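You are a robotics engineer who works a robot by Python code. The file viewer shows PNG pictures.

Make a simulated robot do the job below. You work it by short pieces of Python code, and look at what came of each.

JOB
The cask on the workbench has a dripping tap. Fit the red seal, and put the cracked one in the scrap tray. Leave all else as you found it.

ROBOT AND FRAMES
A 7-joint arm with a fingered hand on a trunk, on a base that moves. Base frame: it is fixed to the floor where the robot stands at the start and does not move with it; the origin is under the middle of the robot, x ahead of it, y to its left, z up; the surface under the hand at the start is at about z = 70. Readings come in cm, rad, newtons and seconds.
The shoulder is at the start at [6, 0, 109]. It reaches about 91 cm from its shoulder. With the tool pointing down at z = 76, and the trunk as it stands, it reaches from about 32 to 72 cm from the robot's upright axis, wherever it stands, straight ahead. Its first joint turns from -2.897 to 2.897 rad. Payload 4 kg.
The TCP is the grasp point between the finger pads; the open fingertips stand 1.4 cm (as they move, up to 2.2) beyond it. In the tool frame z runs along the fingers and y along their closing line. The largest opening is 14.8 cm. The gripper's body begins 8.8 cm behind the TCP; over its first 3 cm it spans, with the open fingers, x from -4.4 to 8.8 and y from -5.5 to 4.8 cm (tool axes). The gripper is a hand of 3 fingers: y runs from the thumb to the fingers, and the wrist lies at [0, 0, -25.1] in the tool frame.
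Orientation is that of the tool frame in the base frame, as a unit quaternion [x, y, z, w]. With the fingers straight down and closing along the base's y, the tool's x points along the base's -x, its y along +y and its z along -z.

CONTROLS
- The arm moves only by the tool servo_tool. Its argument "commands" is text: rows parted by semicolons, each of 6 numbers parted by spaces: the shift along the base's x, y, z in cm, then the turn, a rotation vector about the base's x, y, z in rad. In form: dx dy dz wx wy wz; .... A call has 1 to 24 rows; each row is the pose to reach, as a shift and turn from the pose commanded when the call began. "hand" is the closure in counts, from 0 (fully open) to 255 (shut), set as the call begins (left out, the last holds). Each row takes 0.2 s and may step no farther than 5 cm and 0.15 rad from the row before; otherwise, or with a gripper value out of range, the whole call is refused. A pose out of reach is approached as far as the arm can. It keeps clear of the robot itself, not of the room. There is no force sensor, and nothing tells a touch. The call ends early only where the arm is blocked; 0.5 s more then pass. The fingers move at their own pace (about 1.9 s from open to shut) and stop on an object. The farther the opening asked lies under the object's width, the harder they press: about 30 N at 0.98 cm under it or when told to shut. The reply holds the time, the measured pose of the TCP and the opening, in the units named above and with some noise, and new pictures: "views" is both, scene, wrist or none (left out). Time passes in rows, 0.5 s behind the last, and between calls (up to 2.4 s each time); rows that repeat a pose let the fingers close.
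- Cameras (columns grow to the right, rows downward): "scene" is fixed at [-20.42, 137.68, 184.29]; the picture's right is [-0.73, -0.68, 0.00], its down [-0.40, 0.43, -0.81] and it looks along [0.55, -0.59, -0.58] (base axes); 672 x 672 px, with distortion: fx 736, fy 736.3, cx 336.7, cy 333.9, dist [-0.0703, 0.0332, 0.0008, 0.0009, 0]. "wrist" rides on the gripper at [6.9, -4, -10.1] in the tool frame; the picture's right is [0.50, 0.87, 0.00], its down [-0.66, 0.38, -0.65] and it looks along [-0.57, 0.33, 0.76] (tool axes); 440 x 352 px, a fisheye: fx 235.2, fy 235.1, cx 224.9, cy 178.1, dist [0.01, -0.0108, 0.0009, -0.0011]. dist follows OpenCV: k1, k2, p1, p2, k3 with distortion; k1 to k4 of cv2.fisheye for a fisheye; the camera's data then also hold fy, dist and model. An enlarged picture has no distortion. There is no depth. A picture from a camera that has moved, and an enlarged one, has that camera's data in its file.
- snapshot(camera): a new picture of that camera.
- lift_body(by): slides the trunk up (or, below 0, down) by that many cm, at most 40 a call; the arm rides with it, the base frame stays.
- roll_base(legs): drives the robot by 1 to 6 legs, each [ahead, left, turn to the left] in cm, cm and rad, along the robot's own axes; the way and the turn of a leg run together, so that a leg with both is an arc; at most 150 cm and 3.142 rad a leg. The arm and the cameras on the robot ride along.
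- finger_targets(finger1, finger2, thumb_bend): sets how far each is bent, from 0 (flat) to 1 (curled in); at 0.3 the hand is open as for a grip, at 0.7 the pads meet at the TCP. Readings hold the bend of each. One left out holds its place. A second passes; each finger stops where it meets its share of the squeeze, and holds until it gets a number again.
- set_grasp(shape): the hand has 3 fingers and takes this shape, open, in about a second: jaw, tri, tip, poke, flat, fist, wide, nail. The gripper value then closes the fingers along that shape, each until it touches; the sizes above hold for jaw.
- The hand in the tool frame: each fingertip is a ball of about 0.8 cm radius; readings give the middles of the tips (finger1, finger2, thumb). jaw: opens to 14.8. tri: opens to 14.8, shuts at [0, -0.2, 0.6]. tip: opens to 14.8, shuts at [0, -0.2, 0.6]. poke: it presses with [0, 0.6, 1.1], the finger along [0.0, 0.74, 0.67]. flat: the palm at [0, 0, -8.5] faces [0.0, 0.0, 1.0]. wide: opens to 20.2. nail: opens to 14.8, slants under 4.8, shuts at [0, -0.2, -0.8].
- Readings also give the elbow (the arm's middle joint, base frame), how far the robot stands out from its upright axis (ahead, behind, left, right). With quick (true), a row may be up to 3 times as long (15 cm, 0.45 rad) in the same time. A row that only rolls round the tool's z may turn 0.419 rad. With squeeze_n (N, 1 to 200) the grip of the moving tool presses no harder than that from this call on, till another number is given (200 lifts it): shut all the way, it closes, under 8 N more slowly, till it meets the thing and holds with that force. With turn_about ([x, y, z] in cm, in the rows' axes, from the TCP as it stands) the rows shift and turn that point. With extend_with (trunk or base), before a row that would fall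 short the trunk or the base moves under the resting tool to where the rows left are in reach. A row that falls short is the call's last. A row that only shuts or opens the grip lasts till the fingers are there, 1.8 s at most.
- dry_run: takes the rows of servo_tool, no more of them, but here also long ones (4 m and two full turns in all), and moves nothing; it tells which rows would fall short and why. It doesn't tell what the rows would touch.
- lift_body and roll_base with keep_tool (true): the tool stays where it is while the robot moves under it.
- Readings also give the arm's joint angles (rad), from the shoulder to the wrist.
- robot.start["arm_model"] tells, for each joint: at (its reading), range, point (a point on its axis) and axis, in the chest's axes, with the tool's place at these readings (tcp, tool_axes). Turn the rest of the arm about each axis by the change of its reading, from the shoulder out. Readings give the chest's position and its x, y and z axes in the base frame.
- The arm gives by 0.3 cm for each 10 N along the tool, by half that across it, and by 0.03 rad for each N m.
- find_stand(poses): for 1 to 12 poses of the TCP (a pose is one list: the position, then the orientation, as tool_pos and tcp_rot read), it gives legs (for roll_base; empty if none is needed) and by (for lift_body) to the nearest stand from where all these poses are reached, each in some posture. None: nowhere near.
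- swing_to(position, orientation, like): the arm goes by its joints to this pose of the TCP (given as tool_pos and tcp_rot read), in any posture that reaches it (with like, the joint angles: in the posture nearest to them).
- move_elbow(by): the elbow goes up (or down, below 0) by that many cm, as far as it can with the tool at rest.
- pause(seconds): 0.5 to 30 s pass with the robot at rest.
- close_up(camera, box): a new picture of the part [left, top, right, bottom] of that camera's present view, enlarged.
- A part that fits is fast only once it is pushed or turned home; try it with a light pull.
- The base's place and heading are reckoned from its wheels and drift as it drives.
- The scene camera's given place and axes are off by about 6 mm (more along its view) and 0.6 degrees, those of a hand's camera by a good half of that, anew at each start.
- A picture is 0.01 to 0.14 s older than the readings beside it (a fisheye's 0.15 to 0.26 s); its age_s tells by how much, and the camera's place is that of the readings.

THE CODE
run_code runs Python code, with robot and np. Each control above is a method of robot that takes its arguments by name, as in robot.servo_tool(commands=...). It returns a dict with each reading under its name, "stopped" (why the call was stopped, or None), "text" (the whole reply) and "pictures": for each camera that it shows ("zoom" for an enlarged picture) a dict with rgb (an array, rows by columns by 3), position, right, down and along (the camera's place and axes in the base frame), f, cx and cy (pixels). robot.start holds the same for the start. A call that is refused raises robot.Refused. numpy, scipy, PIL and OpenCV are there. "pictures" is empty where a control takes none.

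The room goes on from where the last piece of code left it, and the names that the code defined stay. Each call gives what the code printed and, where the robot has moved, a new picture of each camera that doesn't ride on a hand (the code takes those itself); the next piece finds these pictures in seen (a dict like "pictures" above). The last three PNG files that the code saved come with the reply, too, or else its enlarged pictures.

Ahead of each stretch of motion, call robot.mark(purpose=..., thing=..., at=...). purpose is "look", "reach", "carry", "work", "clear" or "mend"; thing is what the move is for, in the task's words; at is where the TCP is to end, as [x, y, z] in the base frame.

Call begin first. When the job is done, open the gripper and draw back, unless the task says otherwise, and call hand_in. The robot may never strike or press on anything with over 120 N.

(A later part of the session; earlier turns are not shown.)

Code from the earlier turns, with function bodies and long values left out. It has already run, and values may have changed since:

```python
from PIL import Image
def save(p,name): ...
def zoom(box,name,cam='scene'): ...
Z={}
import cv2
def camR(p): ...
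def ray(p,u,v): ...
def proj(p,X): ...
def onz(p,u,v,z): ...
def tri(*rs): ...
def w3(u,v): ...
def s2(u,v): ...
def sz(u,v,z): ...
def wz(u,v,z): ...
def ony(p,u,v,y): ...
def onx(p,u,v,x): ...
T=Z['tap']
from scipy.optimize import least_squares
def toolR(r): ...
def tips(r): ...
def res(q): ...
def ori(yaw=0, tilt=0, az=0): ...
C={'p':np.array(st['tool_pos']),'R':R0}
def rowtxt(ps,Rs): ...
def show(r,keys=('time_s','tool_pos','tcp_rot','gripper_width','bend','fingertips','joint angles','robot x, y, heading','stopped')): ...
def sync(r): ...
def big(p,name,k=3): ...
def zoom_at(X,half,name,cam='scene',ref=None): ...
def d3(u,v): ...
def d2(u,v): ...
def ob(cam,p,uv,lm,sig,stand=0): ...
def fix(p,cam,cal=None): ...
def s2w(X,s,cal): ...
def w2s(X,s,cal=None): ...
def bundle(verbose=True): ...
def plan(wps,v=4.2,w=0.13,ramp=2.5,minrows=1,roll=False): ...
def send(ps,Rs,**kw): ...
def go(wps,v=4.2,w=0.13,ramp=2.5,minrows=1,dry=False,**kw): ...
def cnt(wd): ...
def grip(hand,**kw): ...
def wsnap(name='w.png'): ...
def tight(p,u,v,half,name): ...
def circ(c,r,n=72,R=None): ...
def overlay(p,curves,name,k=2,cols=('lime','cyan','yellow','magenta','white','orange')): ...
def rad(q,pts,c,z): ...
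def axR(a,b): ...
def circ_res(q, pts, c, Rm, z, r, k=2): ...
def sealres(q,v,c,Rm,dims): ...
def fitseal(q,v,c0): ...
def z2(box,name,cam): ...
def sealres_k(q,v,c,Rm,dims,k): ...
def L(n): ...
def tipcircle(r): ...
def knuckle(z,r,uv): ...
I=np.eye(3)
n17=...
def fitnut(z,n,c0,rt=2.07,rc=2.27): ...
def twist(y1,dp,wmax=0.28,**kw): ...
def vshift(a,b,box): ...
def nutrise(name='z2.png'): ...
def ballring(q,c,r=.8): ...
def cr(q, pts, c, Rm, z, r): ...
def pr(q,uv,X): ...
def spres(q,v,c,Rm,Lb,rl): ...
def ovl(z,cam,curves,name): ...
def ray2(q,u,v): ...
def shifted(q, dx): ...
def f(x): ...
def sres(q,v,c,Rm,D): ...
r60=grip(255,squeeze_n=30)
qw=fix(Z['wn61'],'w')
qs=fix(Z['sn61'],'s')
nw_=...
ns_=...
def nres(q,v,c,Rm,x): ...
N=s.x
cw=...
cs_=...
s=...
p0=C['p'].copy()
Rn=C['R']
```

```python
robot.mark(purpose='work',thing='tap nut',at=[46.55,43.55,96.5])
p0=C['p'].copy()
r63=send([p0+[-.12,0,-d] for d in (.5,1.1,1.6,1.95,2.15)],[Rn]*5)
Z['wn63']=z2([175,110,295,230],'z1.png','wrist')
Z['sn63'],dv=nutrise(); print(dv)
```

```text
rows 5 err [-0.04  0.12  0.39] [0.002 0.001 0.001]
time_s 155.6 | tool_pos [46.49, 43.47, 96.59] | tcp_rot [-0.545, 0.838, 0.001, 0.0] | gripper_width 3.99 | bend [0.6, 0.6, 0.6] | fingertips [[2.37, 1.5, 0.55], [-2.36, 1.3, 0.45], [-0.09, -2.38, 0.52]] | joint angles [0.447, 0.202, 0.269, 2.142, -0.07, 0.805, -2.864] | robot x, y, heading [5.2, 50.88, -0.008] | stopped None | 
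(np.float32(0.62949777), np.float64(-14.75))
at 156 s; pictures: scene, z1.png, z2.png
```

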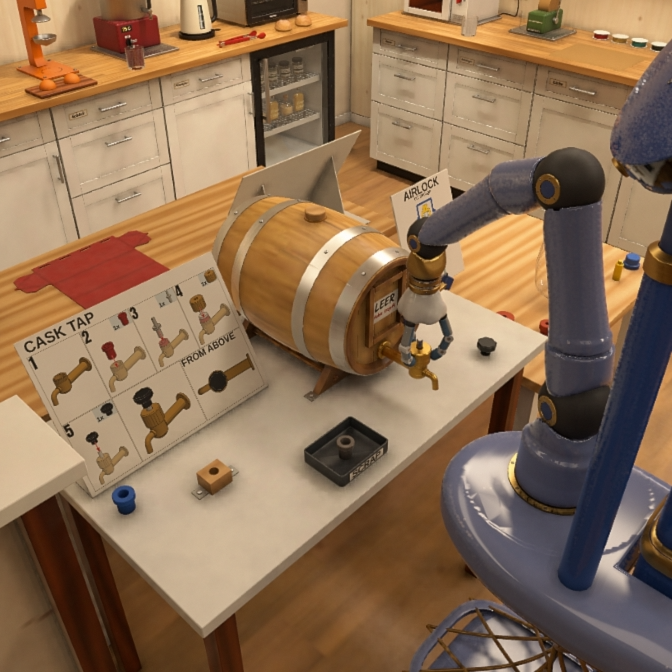

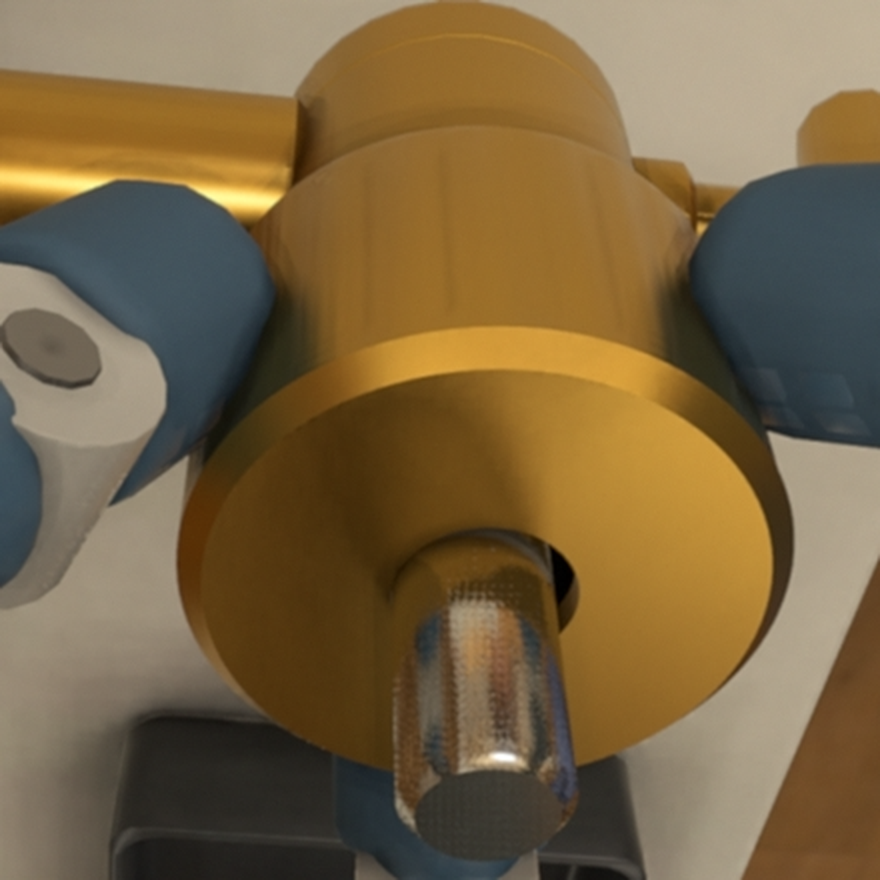

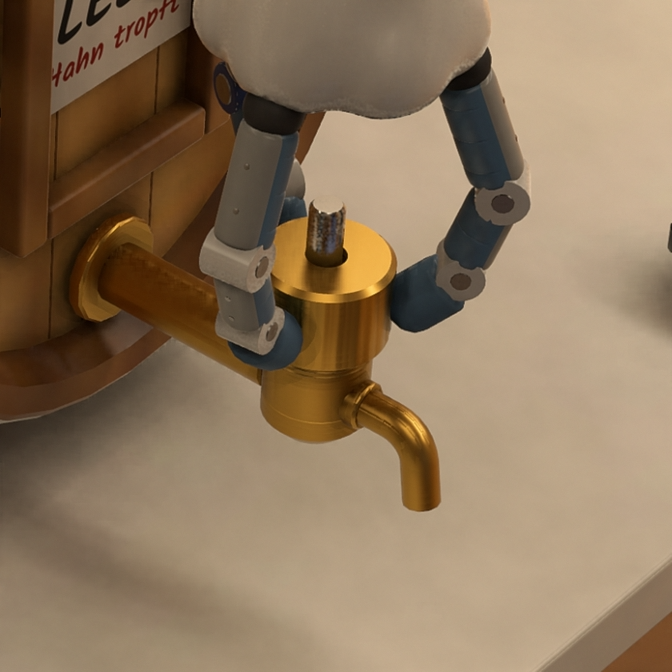

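```python
robot.mark(purpose='work',thing='tap nut',at=[46.2,43.5,96.3])
r64=twist(-146,[-.3,.12,-.05]); print(tipcircle(r64))
Z['wn64']=z2([175,110,295,230],'z1.png','wrist')
Z['sn64']=zoom([365,305,477,417],'z2.png')
print(vshift(T,Z['sn64'],(258,262,300,320)),vshift(T,Z['sn64'],(355,270,392,320)))
```

```text
rows 16 w 0.28 err [-0.07  0.15  0.32] [-0.003  0.003  0.001]
time_s 159.2 | tool_pos [46.16, 43.62, 96.47] | tcp_rot [0.956, 0.293, -0.002, 0.001] | gripper_width 4.05 | bend [0.6, 0.6, 0.6] | fingertips [[2.37, 1.5, 0.55], [-2.24, 1.37, 0.47], [-0.01, -2.5, 0.42]] | joint angles [-0.002, 0.194, -0.216, 2.154, 0.054, 0.799, 0.723] | robot x, y, heading [5.2, 50.88, -0.006] | stopped None | 
[46.322 43.558  2.644 95.99 ]
(np.float32(0.30409688), np.float64(-11.5)) (np.float32(0.663481), np.float64(-11.25))
at 159 s; pictures: scene, z1.png, z2.png
```

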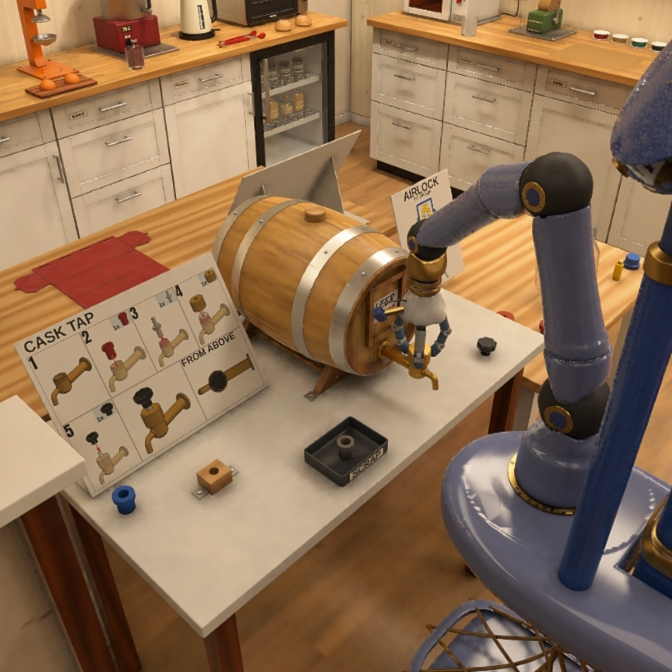

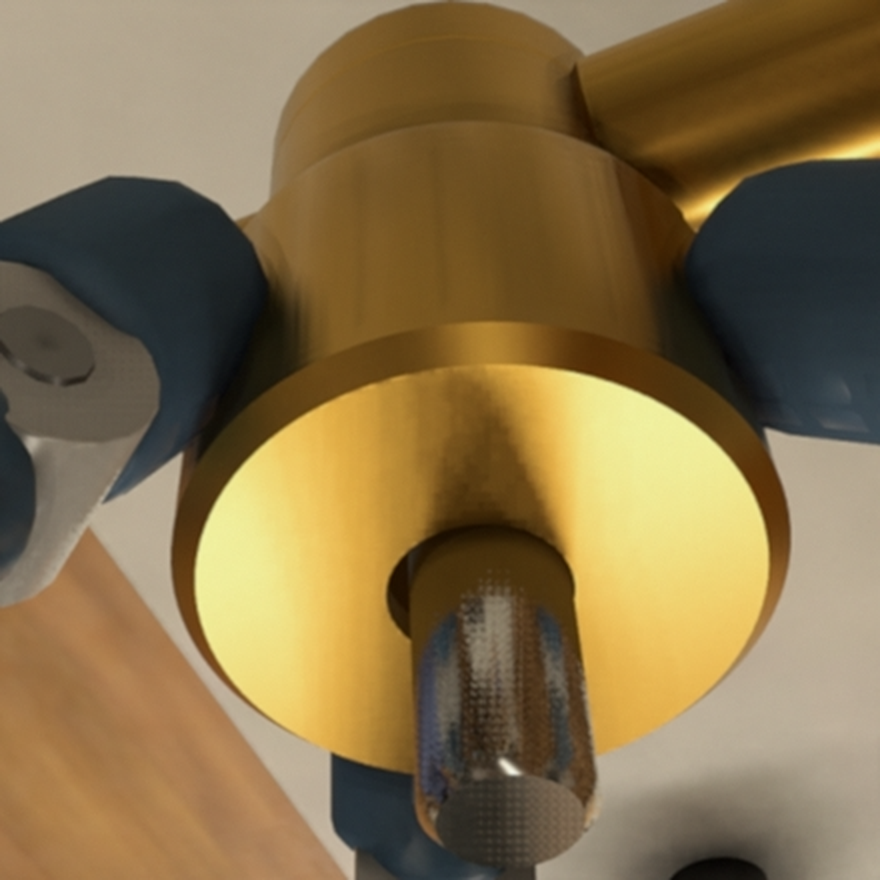

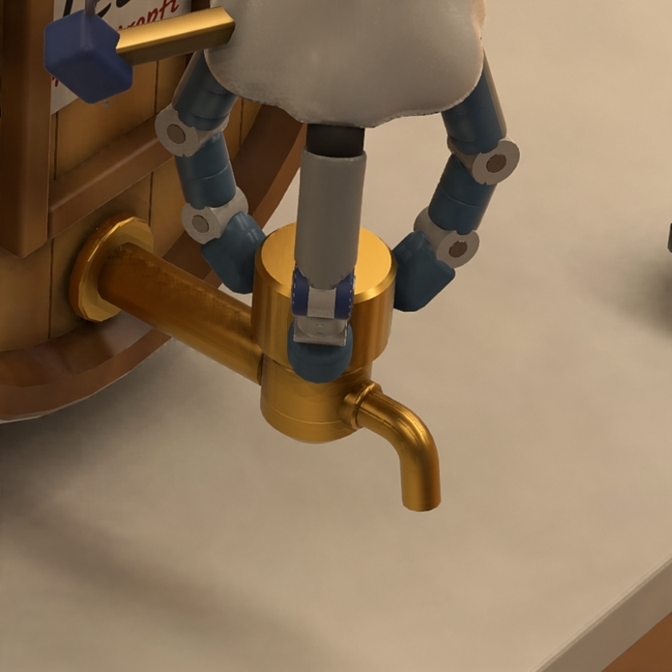

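```python
def cw_stroke(zgrip,y0=69,y1=-146,sq=30,wmax=.28,tag='a'):
    grip(cnt(6.0))
    twist(y0,np.array([46.27,43.45,zgrip])-C['p'],wmax=.38)
    z,dv=nutrise('z2.png'); print('nut px above tight',dv)
    r=grip(255,squeeze_n=sq)
    Z['cw0'+tag]=z2([175,110,295,230],'z1.png','wrist')
    r=twist(y1,[.02,.04,-.12*(y0-y1)/215],wmax=wmax)
    Z['cw1'+tag]=z2([175,110,295,230],'z3.png','wrist')
    return r
for k,zg in enumerate((96.35,96.25,96.15)):
    r=cw_stroke(zg,tag=str(k))
    if r['stopped']: break
z=zoom([365,305,477,417],'z2.png'); print(vshift(T,z,(355,270,392,320)))
```

```text
rows 1 err [-0.05  0.01  0.08] [-0.002  0.001 -0.001]
time_s 160.6 | tool_pos [46.18, 43.48, 96.23] | tcp_rot [0.956, 0.292, -0.001, 0.001] | gripper_width 5.93 | bend [0.54, 0.54, 0.54] | fingertips [[3.29, 1.94, 0.43], [-3.28, 1.95, 0.6], [0.0, -3.76, 0.68]] | joint angles [0.0, 0.199, -0.216, 2.157, 0.056, 0.792, 0.721] | robot x, y, heading [5.2, 50.87, -0.008] | stopped None | 
rows 12 w 0.38 err [-0.01  0.16 -0.03] [-0.004  0.002  0.004]
time_s 163.4 | tool_pos [46.26, 43.61, 96.32] | tcp_rot [-0.568, 0.823, -0.001, -0.002] | gripper_width 5.92 | bend [0.54, 0.54, 0.54] | fingertips [[3.29, 1.94, 0.43], [-3.28, 1.95, 0.6], [0.0, -3.76, 0.68]] | joint angles [0.45, 0.199, 0.278, 2.155, -0.08, 0.798, -2.906] | robot x, y, heading [5.2, 50.88, -0.008] | stopped None | 
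nut px above tight (np.float32(0.6401344), np.float64(-11.75))
rows 1 err [-0.02  0.05 -0.11] [-0.004  0.002  0.001]
time_s 164.7 | tool_pos [46.25, 43.5, 96.24] | tcp_rot [-0.567, 0.824, -0.001, -0.002] | gripper_width 3.89 | bend [0.6, 0.6, 0.59] | fingertips [[2.39, 1.48, 0.49], [-2.35, 1.47, 0.61], [0.03, -2.73, 0.59]] | joint angles [0.45, 0.199, 0.278, 2.155, -0.08, 0.796, -2.902] | robot x, y, heading [5.2, 50.87, -0.008] | stopped None | 
rows 16 w 0.28 err [-0.2  -0.09 -0.18] [-0.002 -0.001 -0.005]
time_s 168.3 | tool_pos [46.09, 43.4, 96.05] | tcp_rot [0.957, 0.29, 0.0, 0.001] | gripper_width 3.85 | bend [0.6, 0.6, 0.6] | fingertips [[2.39, 1.48, 0.49], [-2.36, 1.4, 0.47], [-0.01, -2.63, 0.66]] | joint angles [0.005, 0.199, -0.209, 2.157, 0.054, 0.791, 0.728] | robot x, y, heading [5.2, 50.87, -0.008] | stopped None | 
rows 1 err [-0.17  0.14 -0.17] [-0.003  0.003  0.003]
time_s 169.5 | tool_pos [46.12, 43.63, 96.06] | tcp_rot [0.956, 0.294, -0.002, 0.001] | gripper_width 6.06 | bend [0.54, 0.54, 0.54] | fingertips [[3.31, 1.97, 0.47], [-3.27, 1.93, 0.64], [0.01, -3.78, 0.57]] | joint angles [0.005, 0.197, -0.208, 2.157, 0.052, 0.794, 0.723] | robot x, y, heading [5.19, 50.88, -0.008] | stopped None | 
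rows 12 w 0.38 err [-0.07  0.12  0.1 ] [-0.003  0.005  0.004]
time_s 172.2 | tool_pos [46.2, 43.57, 96.35] | tcp_rot [-0.568, 0.823, 0.0, -0.003] | gripper_width 6.07 | bend [0.54, 0.54, 0.54] | fingertips [[3.36, 1.97, 0.49], [-3.27, 1.93, 0.64], [0.05, -3.85, 0.68]] | joint angles [0.456, 0.201, 0.284, 2.155, -0.084, 0.798, -2.902] | robot x, y, heading [5.2, 50.88, -0.008] | stopped None | 
nut px above tight (np.float32(0.6421779), np.float64(-9.0))
rows 1 err [-0.1   0.1   0.05] [-0.002  0.003 -0.003]
time_s 173.7 | tool_pos [46.17, 43.55, 96.3] | tcp_rot [-0.565, 0.825, 0.0, -0.002] | gripper_width 4.17 | bend [0.6, 0.6, 0.58] | fingertips [[2.35, 1.34, 0.57], [-2.3, 1.31, 0.49], [0.08, -2.94, 0.56]] | joint angles [0.456, 0.201, 0.283, 2.155, -0.082, 0.796, -2.897] | robot x, y, heading [5.19, 50.88, -0.008] | stopped None | 
rows 16 w 0.28 err [-0.12  0.05 -0.09] [-0.004 -0.001 -0.007]
time_s 177.3 | tool_pos [46.17, 43.54, 96.04] | tcp_rot [0.957, 0.289, 0.0, 0.002] | gripper_width 4.24 | bend [0.6, 0.6, 0.58] | fingertips [[2.33, 1.38, 0.54], [-2.3, 1.38, 0.52], [0.03, -2.75, 0.44]] | joint angles [0.005, 0.201, -0.209, 2.157, 0.052, 0.785, 0.731] | robot x, y, heading [5.2, 50.87, -0.008] | stopped None | 
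rows 1 err [-0.03  0.1  -0.05] [-0.004  0.001  0.001]
time_s 178.4 | tool_pos [46.26, 43.59, 96.08] | tcp_rot [0.956, 0.293, -0.001, 0.002] | gripper_width 6.06 | bend [0.54, 0.54, 0.54] | fingertips [[3.25, 1.9, 0.51], [-3.26, 1.9, 0.67], [0.06, -3.66, 0.49]] | joint angles [0.003, 0.199, -0.208, 2.157, 0.052, 0.789, 0.728] | robot x, y, heading [5.2, 50.88, -0.006] | stopped None | 
rows 12 w 0.38 err [-0.14 -0.01 -0.1 ] [-0.001  0.004 -0.002]
time_s 181.2 | tool_pos [46.13, 43.44, 96.05] | tcp_rot [-0.566, 0.825, 0.001, -0.002] | gripper_width 5.89 | bend [0.54, 0.54, 0.54] | fingertips [[3.34, 1.93, 0.48], [-3.26, 1.9, 0.67], [-0.01, -3.74, 0.56]] | joint angles [0.464, 0.206, 0.295, 2.154, -0.087, 0.798, -2.894] | robot x, y, heading [5.2, 50.88, -0.008] | stopped None | 
nut px above tight (np.float32(0.64918447), np.float64(-6.0))
rows 1 err [-0.05  0.09 -0.15] [ 0.     0.    -0.001]
time_s 183.1 | tool_pos [46.22, 43.54, 96.0] | tcp_rot [-0.566, 0.824, 0.0, 0.0] | gripper_width 4.07 | bend [0.6, 0.6, 0.59] | fingertips [[2.34, 1.35, 0.54], [-2.31, 1.32, 0.43], [0.06, -2.81, 0.53]] | joint angles [0.469, 0.202, 0.295, 2.159, -0.08, 0.791, -2.901] | robot x, y, heading [5.2, 50.88, -0.008] | stopped None | 
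rows 16 w 0.28 err [-0.01  0.11  0.01] [-0.004 -0.001 -0.003]
time_s 186.7 | tool_pos [46.28, 43.6, 96.04] | tcp_rot [0.957, 0.291, 0.0, 0.002] | gripper_width 4.04 | bend [0.6, 0.6, 0.59] | fingertips [[2.39, 1.44, 0.53], [-2.31, 1.32, 0.43], [-0.03, -2.7, 0.4]] | joint angles [0.017, 0.202, -0.197, 2.159, 0.051, 0.787, 0.731] | robot x, y, heading [5.2, 50.88, -0.008] | stopped None | 
(np.float32(0.69953567), np.float64(-3.0))
at 187 s; pictures: scene, z1.png, z3.png, z2.png
```

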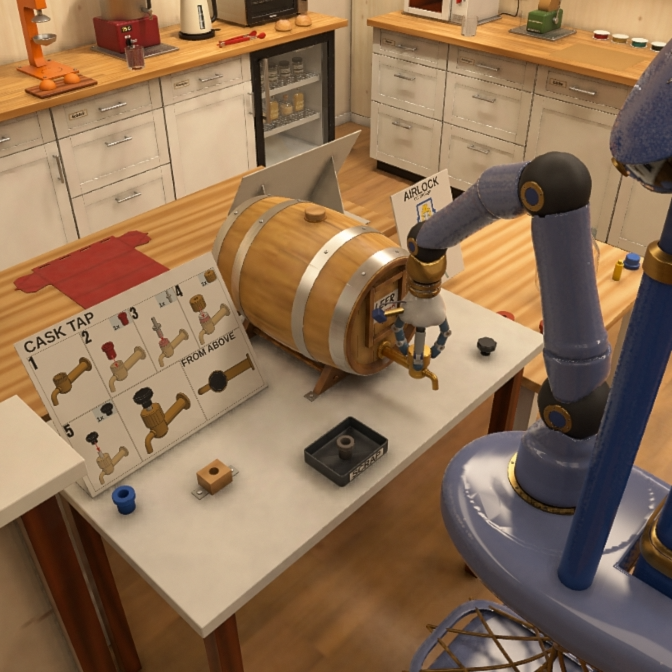

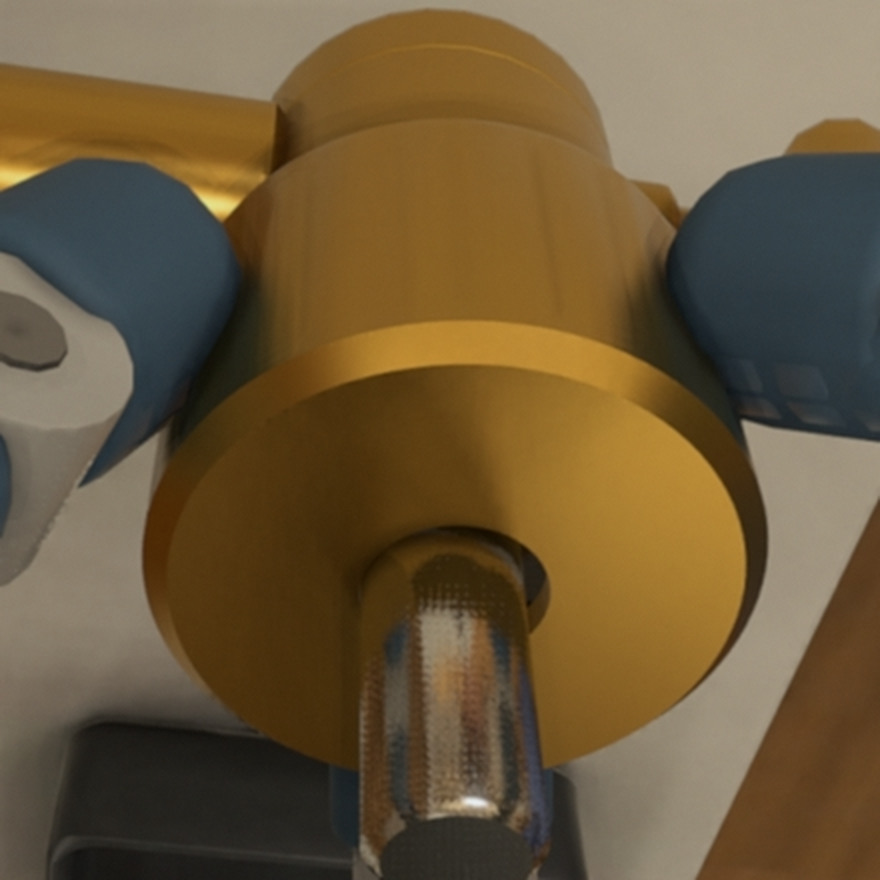

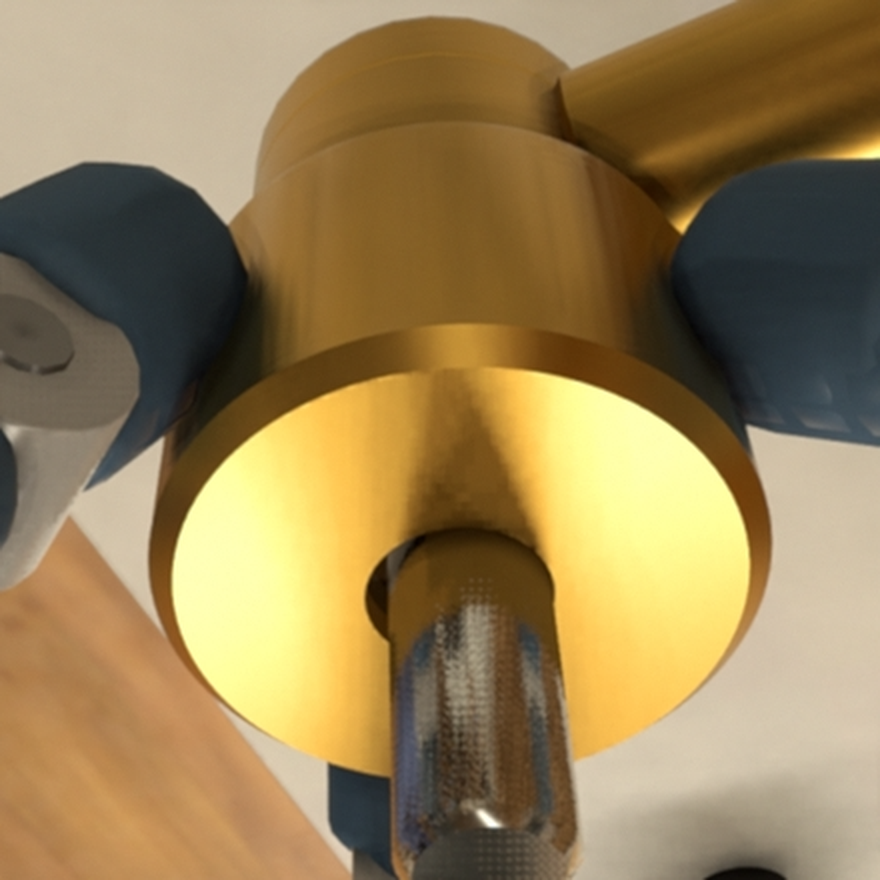

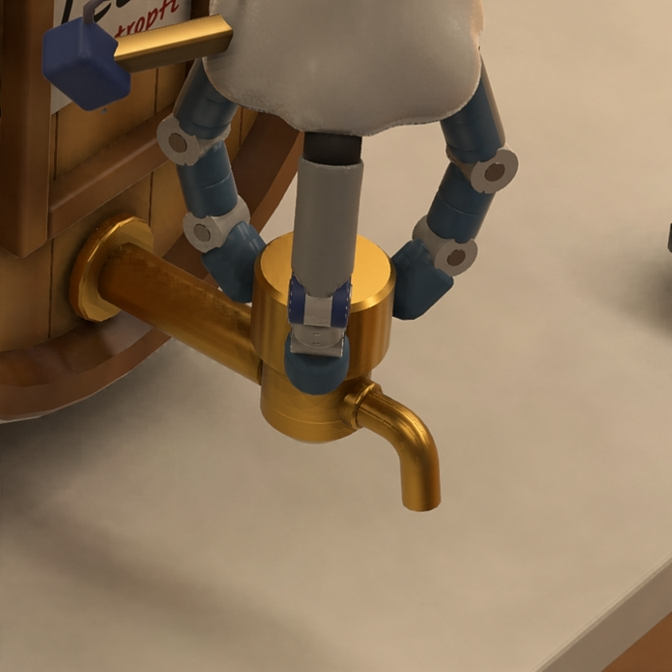

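```python
r=cw_stroke(96.1,tag='3',sq=40,wmax=.25)
z=zoom([365,305,477,417],'z2.png'); print(vshift(T,z,(355,270,392,320)))
```

```text
rows 1 err [-0.03 -0.03  0.07] [-0.003  0.003 -0.001]
time_s 188.4 | tool_pos [46.26, 43.46, 96.1] | tcp_rot [0.956, 0.292, -0.002, 0.001] | gripper_width 5.89 | bend [0.54, 0.54, 0.54] | fingertips [[3.3, 1.86, 0.61], [-3.27, 1.86, 0.63], [-0.02, -3.81, 0.59]] | joint angles [0.017, 0.199, -0.195, 2.155, 0.051, 0.792, 0.728] | robot x, y, heading [5.2, 50.88, -0.008] | stopped None | 
rows 12 w 0.38 err [-0.14 -0.07  0.  ] [-0.002 -0.001  0.002]
time_s 191.3 | tool_pos [46.13, 43.38, 96.1] | tcp_rot [-0.567, 0.823, -0.001, 0.0] | gripper_width 5.89 | bend [0.54, 0.54, 0.54] | fingertips [[3.3, 1.86, 0.61], [-3.27, 1.86, 0.63], [-0.02, -3.81, 0.59]] | joint angles [0.48, 0.204, 0.309, 2.157, -0.091, 0.791, -2.896] | robot x, y, heading [5.2, 50.88, -0.008] | stopped None | 
nut px above tight (np.float32(0.65747213), np.float64(-3.0))
rows 1 err [ 0.01  0.06 -0.1 ] [-0.001  0.002 -0.003]
time_s 193.2 | tool_pos [46.28, 43.51, 96.0] | tcp_rot [-0.565, 0.825, 0.0, -0.001] | gripper_width 4.17 | bend [0.6, 0.6, 0.58] | fingertips [[2.28, 1.43, 0.6], [-2.39, 1.38, 0.48], [0.02, -2.74, 0.49]] | joint angles [0.478, 0.208, 0.307, 2.157, -0.091, 0.789, -2.89] | robot x, y, heading [5.2, 50.88, -0.008] | stopped None | 
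rows 17 w 0.25 err [ 0.06  0.08 -0.21] [-0.001 -0.002 -0.001]
time_s 196.9 | tool_pos [46.35, 43.57, 95.77] | tcp_rot [0.957, 0.292, 0.001, 0.001] | gripper_width 4.16 | bend [0.6, 0.6, 0.59] | fingertips [[2.28, 1.43, 0.6], [-2.39, 1.38, 0.48], [0.02, -2.74, 0.49]] | joint angles [0.021, 0.202, -0.192, 2.162, 0.054, 0.778, 0.726] | robot x, y, heading [5.2, 50.87, -0.008] | stopped None | 
(np.float32(0.7088371), np.float64(-0.25))
at 197 s; pictures: scene, z1.png, z3.png, z2.png
```

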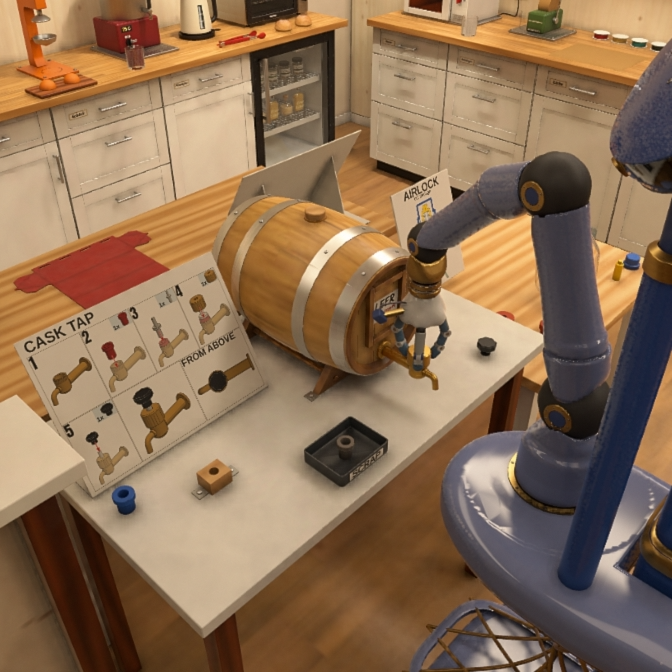

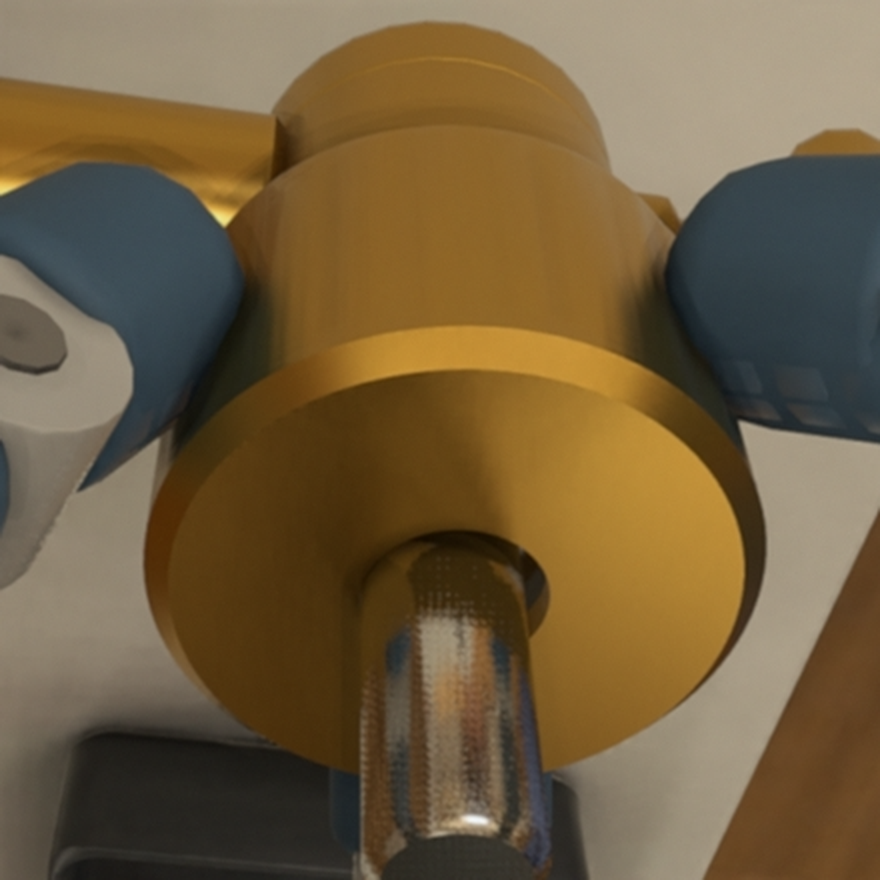

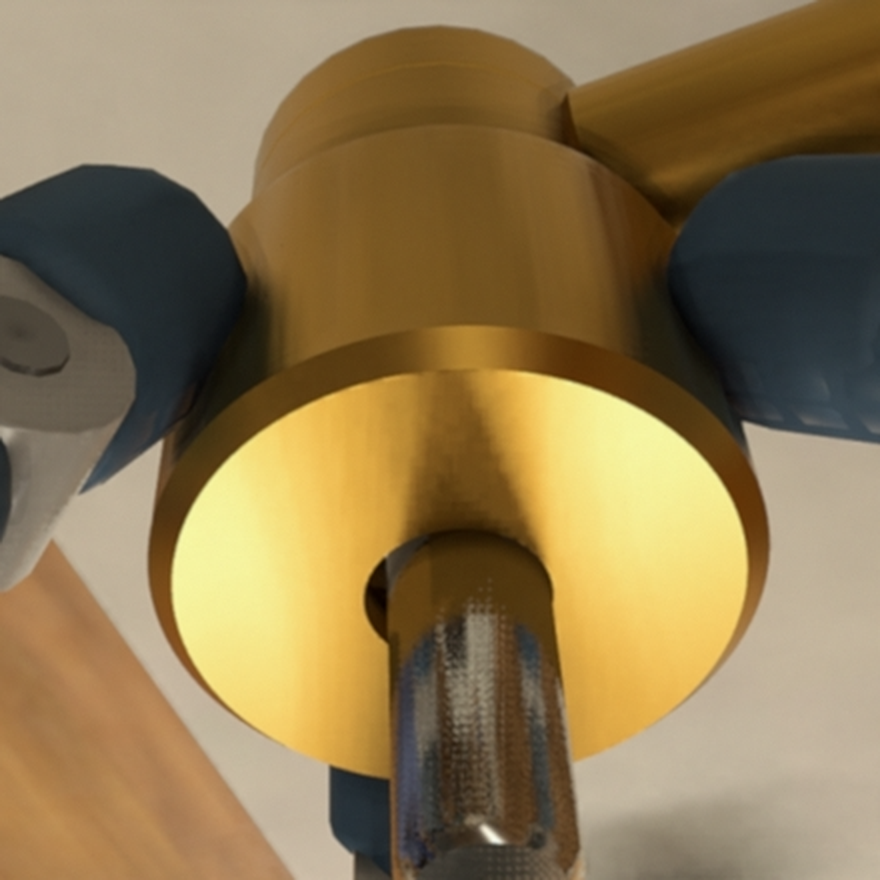

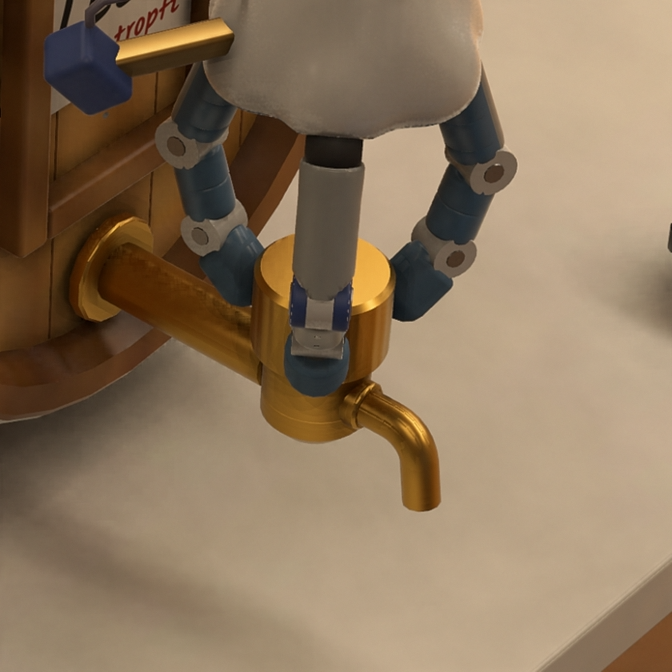

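```python
grip(cnt(6.0))
twist(25,np.array([46.27,43.45,96.05])-C['p'],wmax=.38)
r=grip(255,squeeze_n=40)
Z['f0']=z2([175,110,295,230],'z1.png','wrist')
r65=twist(-10,[0,0,-.02],wmax=.1)
Z['f1']=z2([175,110,295,230],'z3.png','wrist')
Z['sn65'],dv=nutrise(); print(dv)
```

```text
rows 1 err [-0.13  0.04 -0.09] [ 0.001 -0.004  0.003]
time_s 198.7 | tool_pos [46.16, 43.53, 95.89] | tcp_rot [0.956, 0.294, 0.002, 0.0] | gripper_width 6.13 | bend [0.54, 0.54, 0.54] | fingertips [[3.29, 1.96, 0.48], [-3.26, 1.93, 0.44], [0.05, -3.84, 0.62]] | joint angles [0.023, 0.201, -0.19, 2.162, 0.052, 0.78, 0.723] | robot x, y, heading [5.2, 50.87, -0.008] | stopped None | 
rows 10 w 0.38 err [-0.15  0.    0.06] [0.003 0.005 0.005]
time_s 201.1 | tool_pos [46.12, 43.45, 96.11] | tcp_rot [-0.219, 0.976, 0.002, -0.002] | gripper_width 6.12 | bend [0.54, 0.54, 0.54] | fingertips [[3.29, 1.96, 0.48], [-3.26, 1.93, 0.44], [0.05, -3.84, 0.62]] | joint angles [0.387, 0.201, 0.206, 2.154, -0.056, 0.796, -2.164] | robot x, y, heading [5.2, 50.88, -0.008] | stopped None | 
rows 1 err [-0.02 -0.05 -0.03] [ 0.003  0.005 -0.001]
time_s 203.1 | tool_pos [46.25, 43.4, 96.02] | tcp_rot [-0.216, 0.976, 0.002, -0.002] | gripper_width 4.25 | bend [0.6, 0.6, 0.59] | fingertips [[2.33, 1.33, 0.52], [-2.35, 1.38, 0.52], [0.02, -2.74, 0.48]] | joint angles [0.387, 0.202, 0.204, 2.155, -0.056, 0.792, -2.159] | robot x, y, heading [5.2, 50.87, -0.008] | stopped None | 
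rows 8 w 0.1 err [ 0.03 -0.02 -0.04] [ 0.     0.004 -0.002]
time_s 205.1 | tool_pos [46.3, 43.43, 95.99] | tcp_rot [0.088, 0.996, 0.0, -0.002] | gripper_width 4.24 | bend [0.6, 0.6, 0.59] | fingertips [[2.41, 1.26, 0.54], [-2.14, 1.43, 0.44], [0.02, -2.74, 0.48]] | joint angles [0.311, 0.202, 0.124, 2.154, -0.037, 0.791, -1.566] | robot x, y, heading [5.2, 50.88, -0.008] | stopped None | 
(np.float32(0.56931895), np.float64(0.0))
at 205 s; pictures: scene, z1.png, z3.png, z2.png
```

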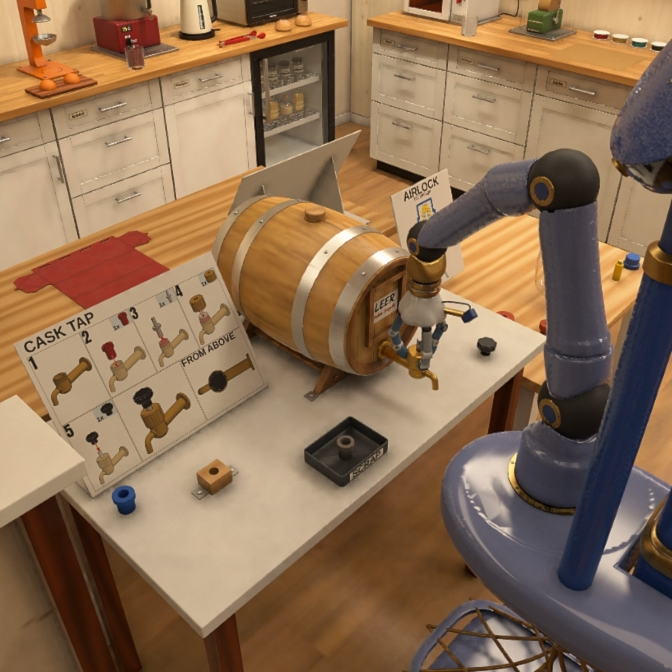

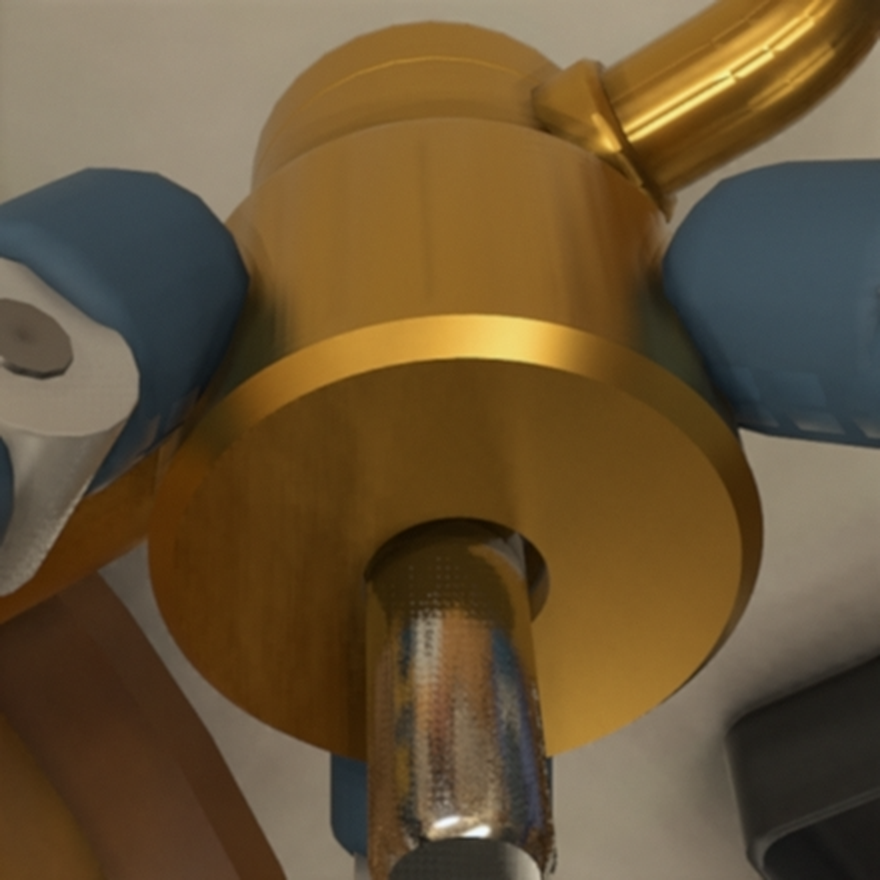

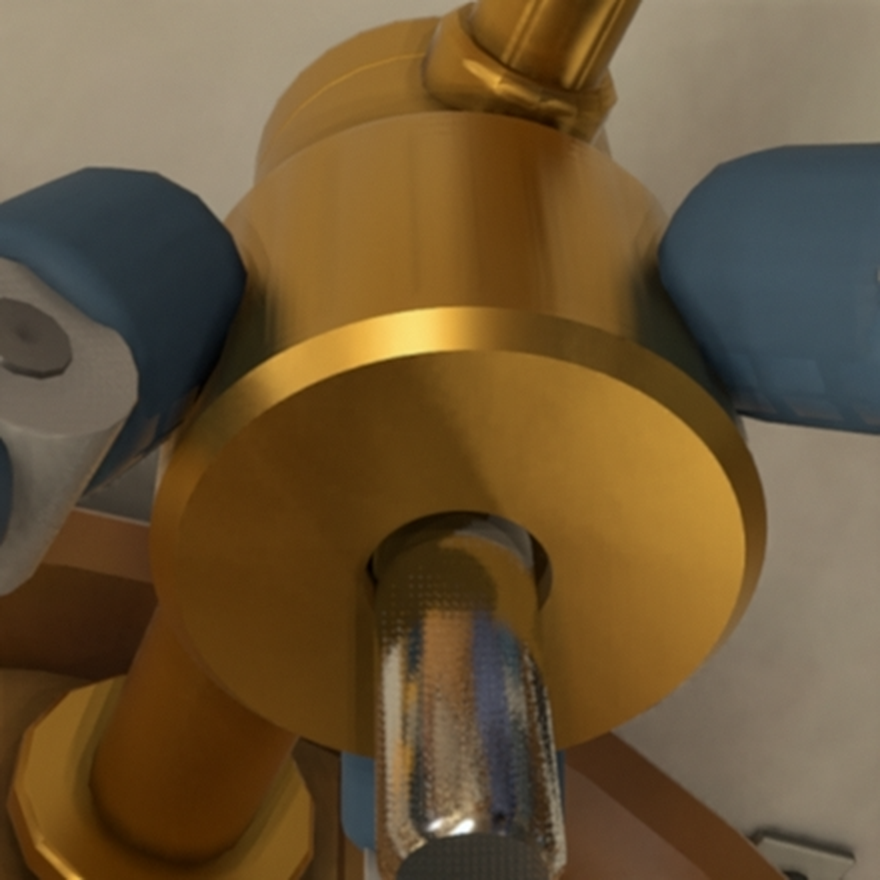

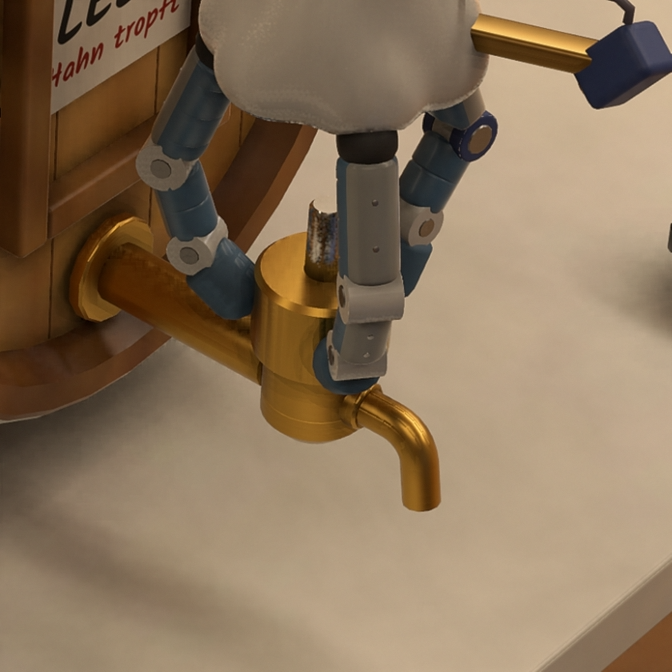

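```python
def unwrap(z,c0=None,yaw=0):
    q=fix(z,'w'); g=z['rgb'].astype(np.float32).mean(2)
    az=np.radians(np.arange(-55,55.01,.25)); o=q['position']; c=np.array(c0)
    a0=np.arctan2(o[1]-c[1],o[0]-c[0]); zs=np.linspace(-2.7,-.5,60)
    P=np.stack([c[0]+2.27*np.cos(a0+az)[None]+0*zs[:,None],c[1]+2.27*np.sin(a0+az)[None]+0*zs[:,None],c[2]+zs[:,None]+0*az[None]],-1)
    cc=(P-o)@camR(q); u=(q['cx']+q['f']*cc[...,0]/cc[...,2]).astype(np.float32); v=(q['cy']+q['f']*cc[...,1]/cc[...,2]).astype(np.float32)
    U=np.log(cv2.remap(g,u,v,cv2.INTER_CUBIC)+5); U=cv2.GaussianBlur(U,(0,0),sigmaX=1,sigmaY=6)
    return U-cv2.GaussianBlur(U,(0,0),sigmaX=10,sigmaY=1),np.degrees(a0)
def nutc(z,pts):
    return fitnut(z,pts,[46.2,43.5,96.8])[0]
pa=dict(top=[(176,570),(215,465),(320,384),(455,358),(590,382),(700,462),(742,570)],ch=[(149,545),(200,425),(320,341),(455,315),(600,342),(710,420),(763,535)])
pb=dict(top=[(178,562),(217,458),(322,377),(458,350),(593,375),(703,455),(745,562)],ch=[(151,538),(202,418),(322,333),(458,307),(603,334),(713,412),(766,527)])
pc=dict(top=[(172,590),(212,480),(320,397),(460,370),(595,395),(705,475),(749,580)],ch=[(148,560),(198,438),(320,353),(460,325),(605,353),(715,432),(770,545)])
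ims=[]
for z,pts in ((Z['cw03'],pc),(Z['cw13'],pc),(Z['f0'],pa),(Z['f1'],pb),(Z['wn17'],n17)):
    U,a0=unwrap(z,nutc(z,pts)); ims.append(U); print(a0)
im=np.clip(128+np.vstack([np.vstack([u,np.ones((3,u.shape[1]))]) for u in ims])*2500,0,255).astype(np.uint8)
Image.fromarray(im).resize((im.shape[1]*3,im.shape[0]*3)).save('z1.png')
def xc(a,b):
    a=a.mean(0);b=b.mean(0);out=[]
    for s in range(-200,201):
        x=a[max(0,s):len(a)+min(0,s)];y=b[max(0,-s):len(b)+min(0,-s)]
        out.append(((x*y).sum()/np.sqrt((x*x).sum()*(y*y).sum()),s*.25))
    return sorted(out,reverse=True)[:6]
print(xc(ims[0],ims[1]));print(xc(ims[2],ims[3]))
```

```text
-76.61278262146213
68.62045229536439
-120.29905822054644
-155.4274663986457
75.6427371557811
[(np.float32(0.53999954), 0.0), (np.float32(0.53573763), -0.25), (np.float32(0.5234303), 0.25), (np.float32(0.5149409), -0.5), (np.float32(0.48981944), 0.5), (np.float32(0.4810226), -0.75)]
[(np.float32(0.39714658), -28.0), (np.float32(0.39633515), -27.75), (np.float32(0.3910238), -28.25), (np.float32(0.38745424), -27.5), (np.float32(0.37932938), -28.5), (np.float32(0.37027845), -27.25)]
at 205 s; pictures: z1.png
```

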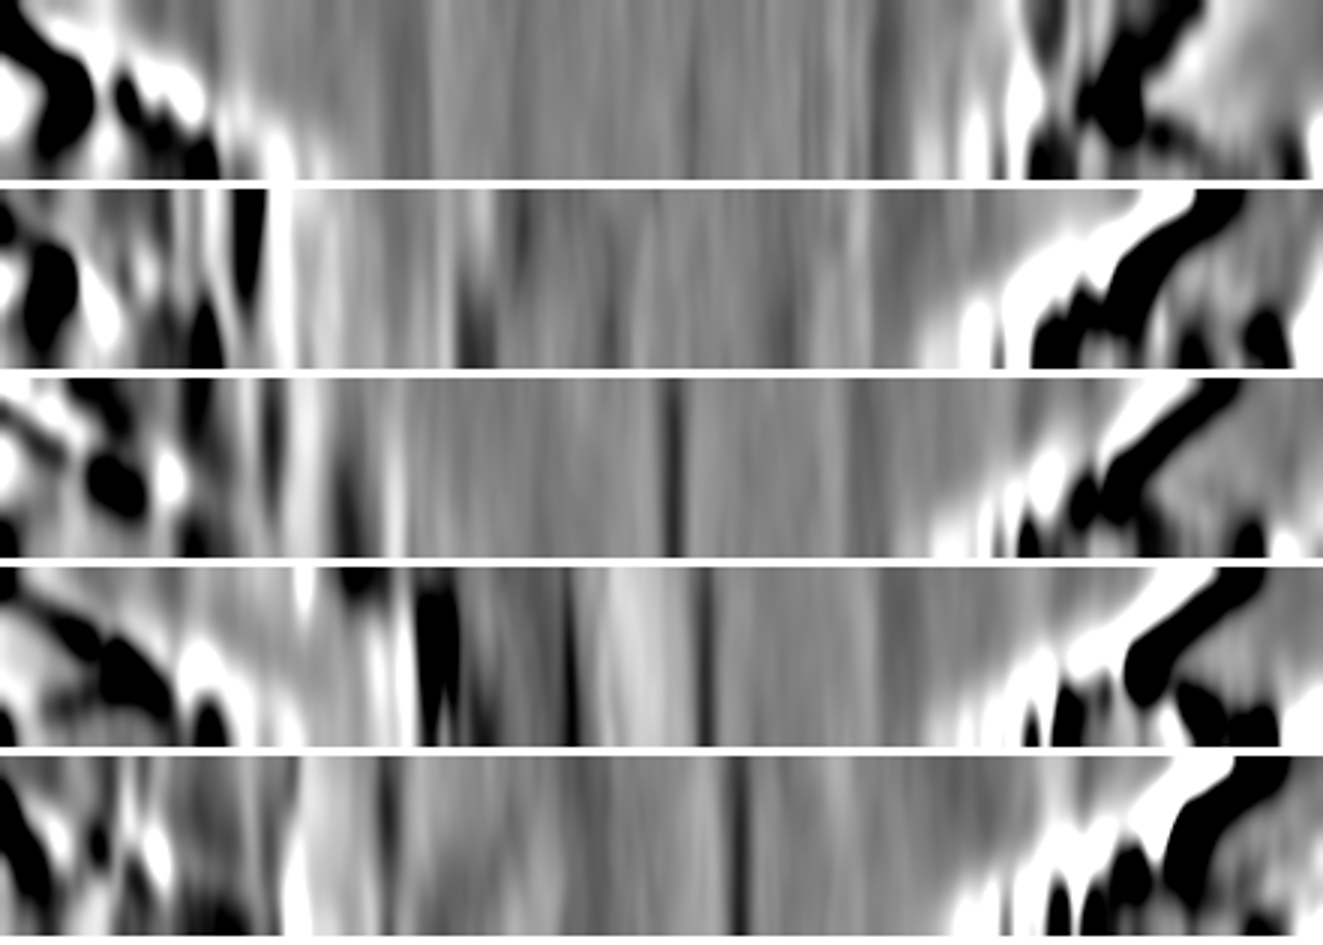

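```python
r66=twist(-35,[0,0,0],wmax=.1)
Z['f2']=z2([175,110,295,230],'z3.png','wrist')
Z['sn66']=zoom([365,305,477,417],'z2.png'); print(vshift(T,Z['sn66'],(258,262,300,320)))
U,a0=unwrap(Z['f2'],nutc(Z['f2'],pb)); print(a0)
im=np.clip(128+np.vstack([np.vstack([u,np.ones((3,u.shape[1]))]) for u in (ims[2],ims[3],U)])*2500,0,255).astype(np.uint8)
Image.fromarray(im).resize((im.shape[1]*3,im.shape[0]*3)).save('z1.png')
```

```text
rows 6 w 0.1 err [ 0.03 -0.02 -0.04] [0.001 0.002 0.005]
time_s 206.7 | tool_pos [46.3, 43.43, 95.99] | tcp_rot [0.298, 0.954, 0.0, -0.001] | gripper_width 4.24 | bend [0.6, 0.6, 0.59] | fingertips [[2.41, 1.26, 0.54], [-2.24, 1.53, 0.47], [0.02, -2.74, 0.48]] | joint angles [0.258, 0.199, 0.066, 2.155, -0.019, 0.789, -1.15] | robot x, y, heading [5.2, 50.87, -0.008] | stopped None | 
(np.float32(0.4237028), np.float64(-18.25))
179.75412967196408
at 207 s; pictures: scene, z3.png, z2.png, z1.png
```

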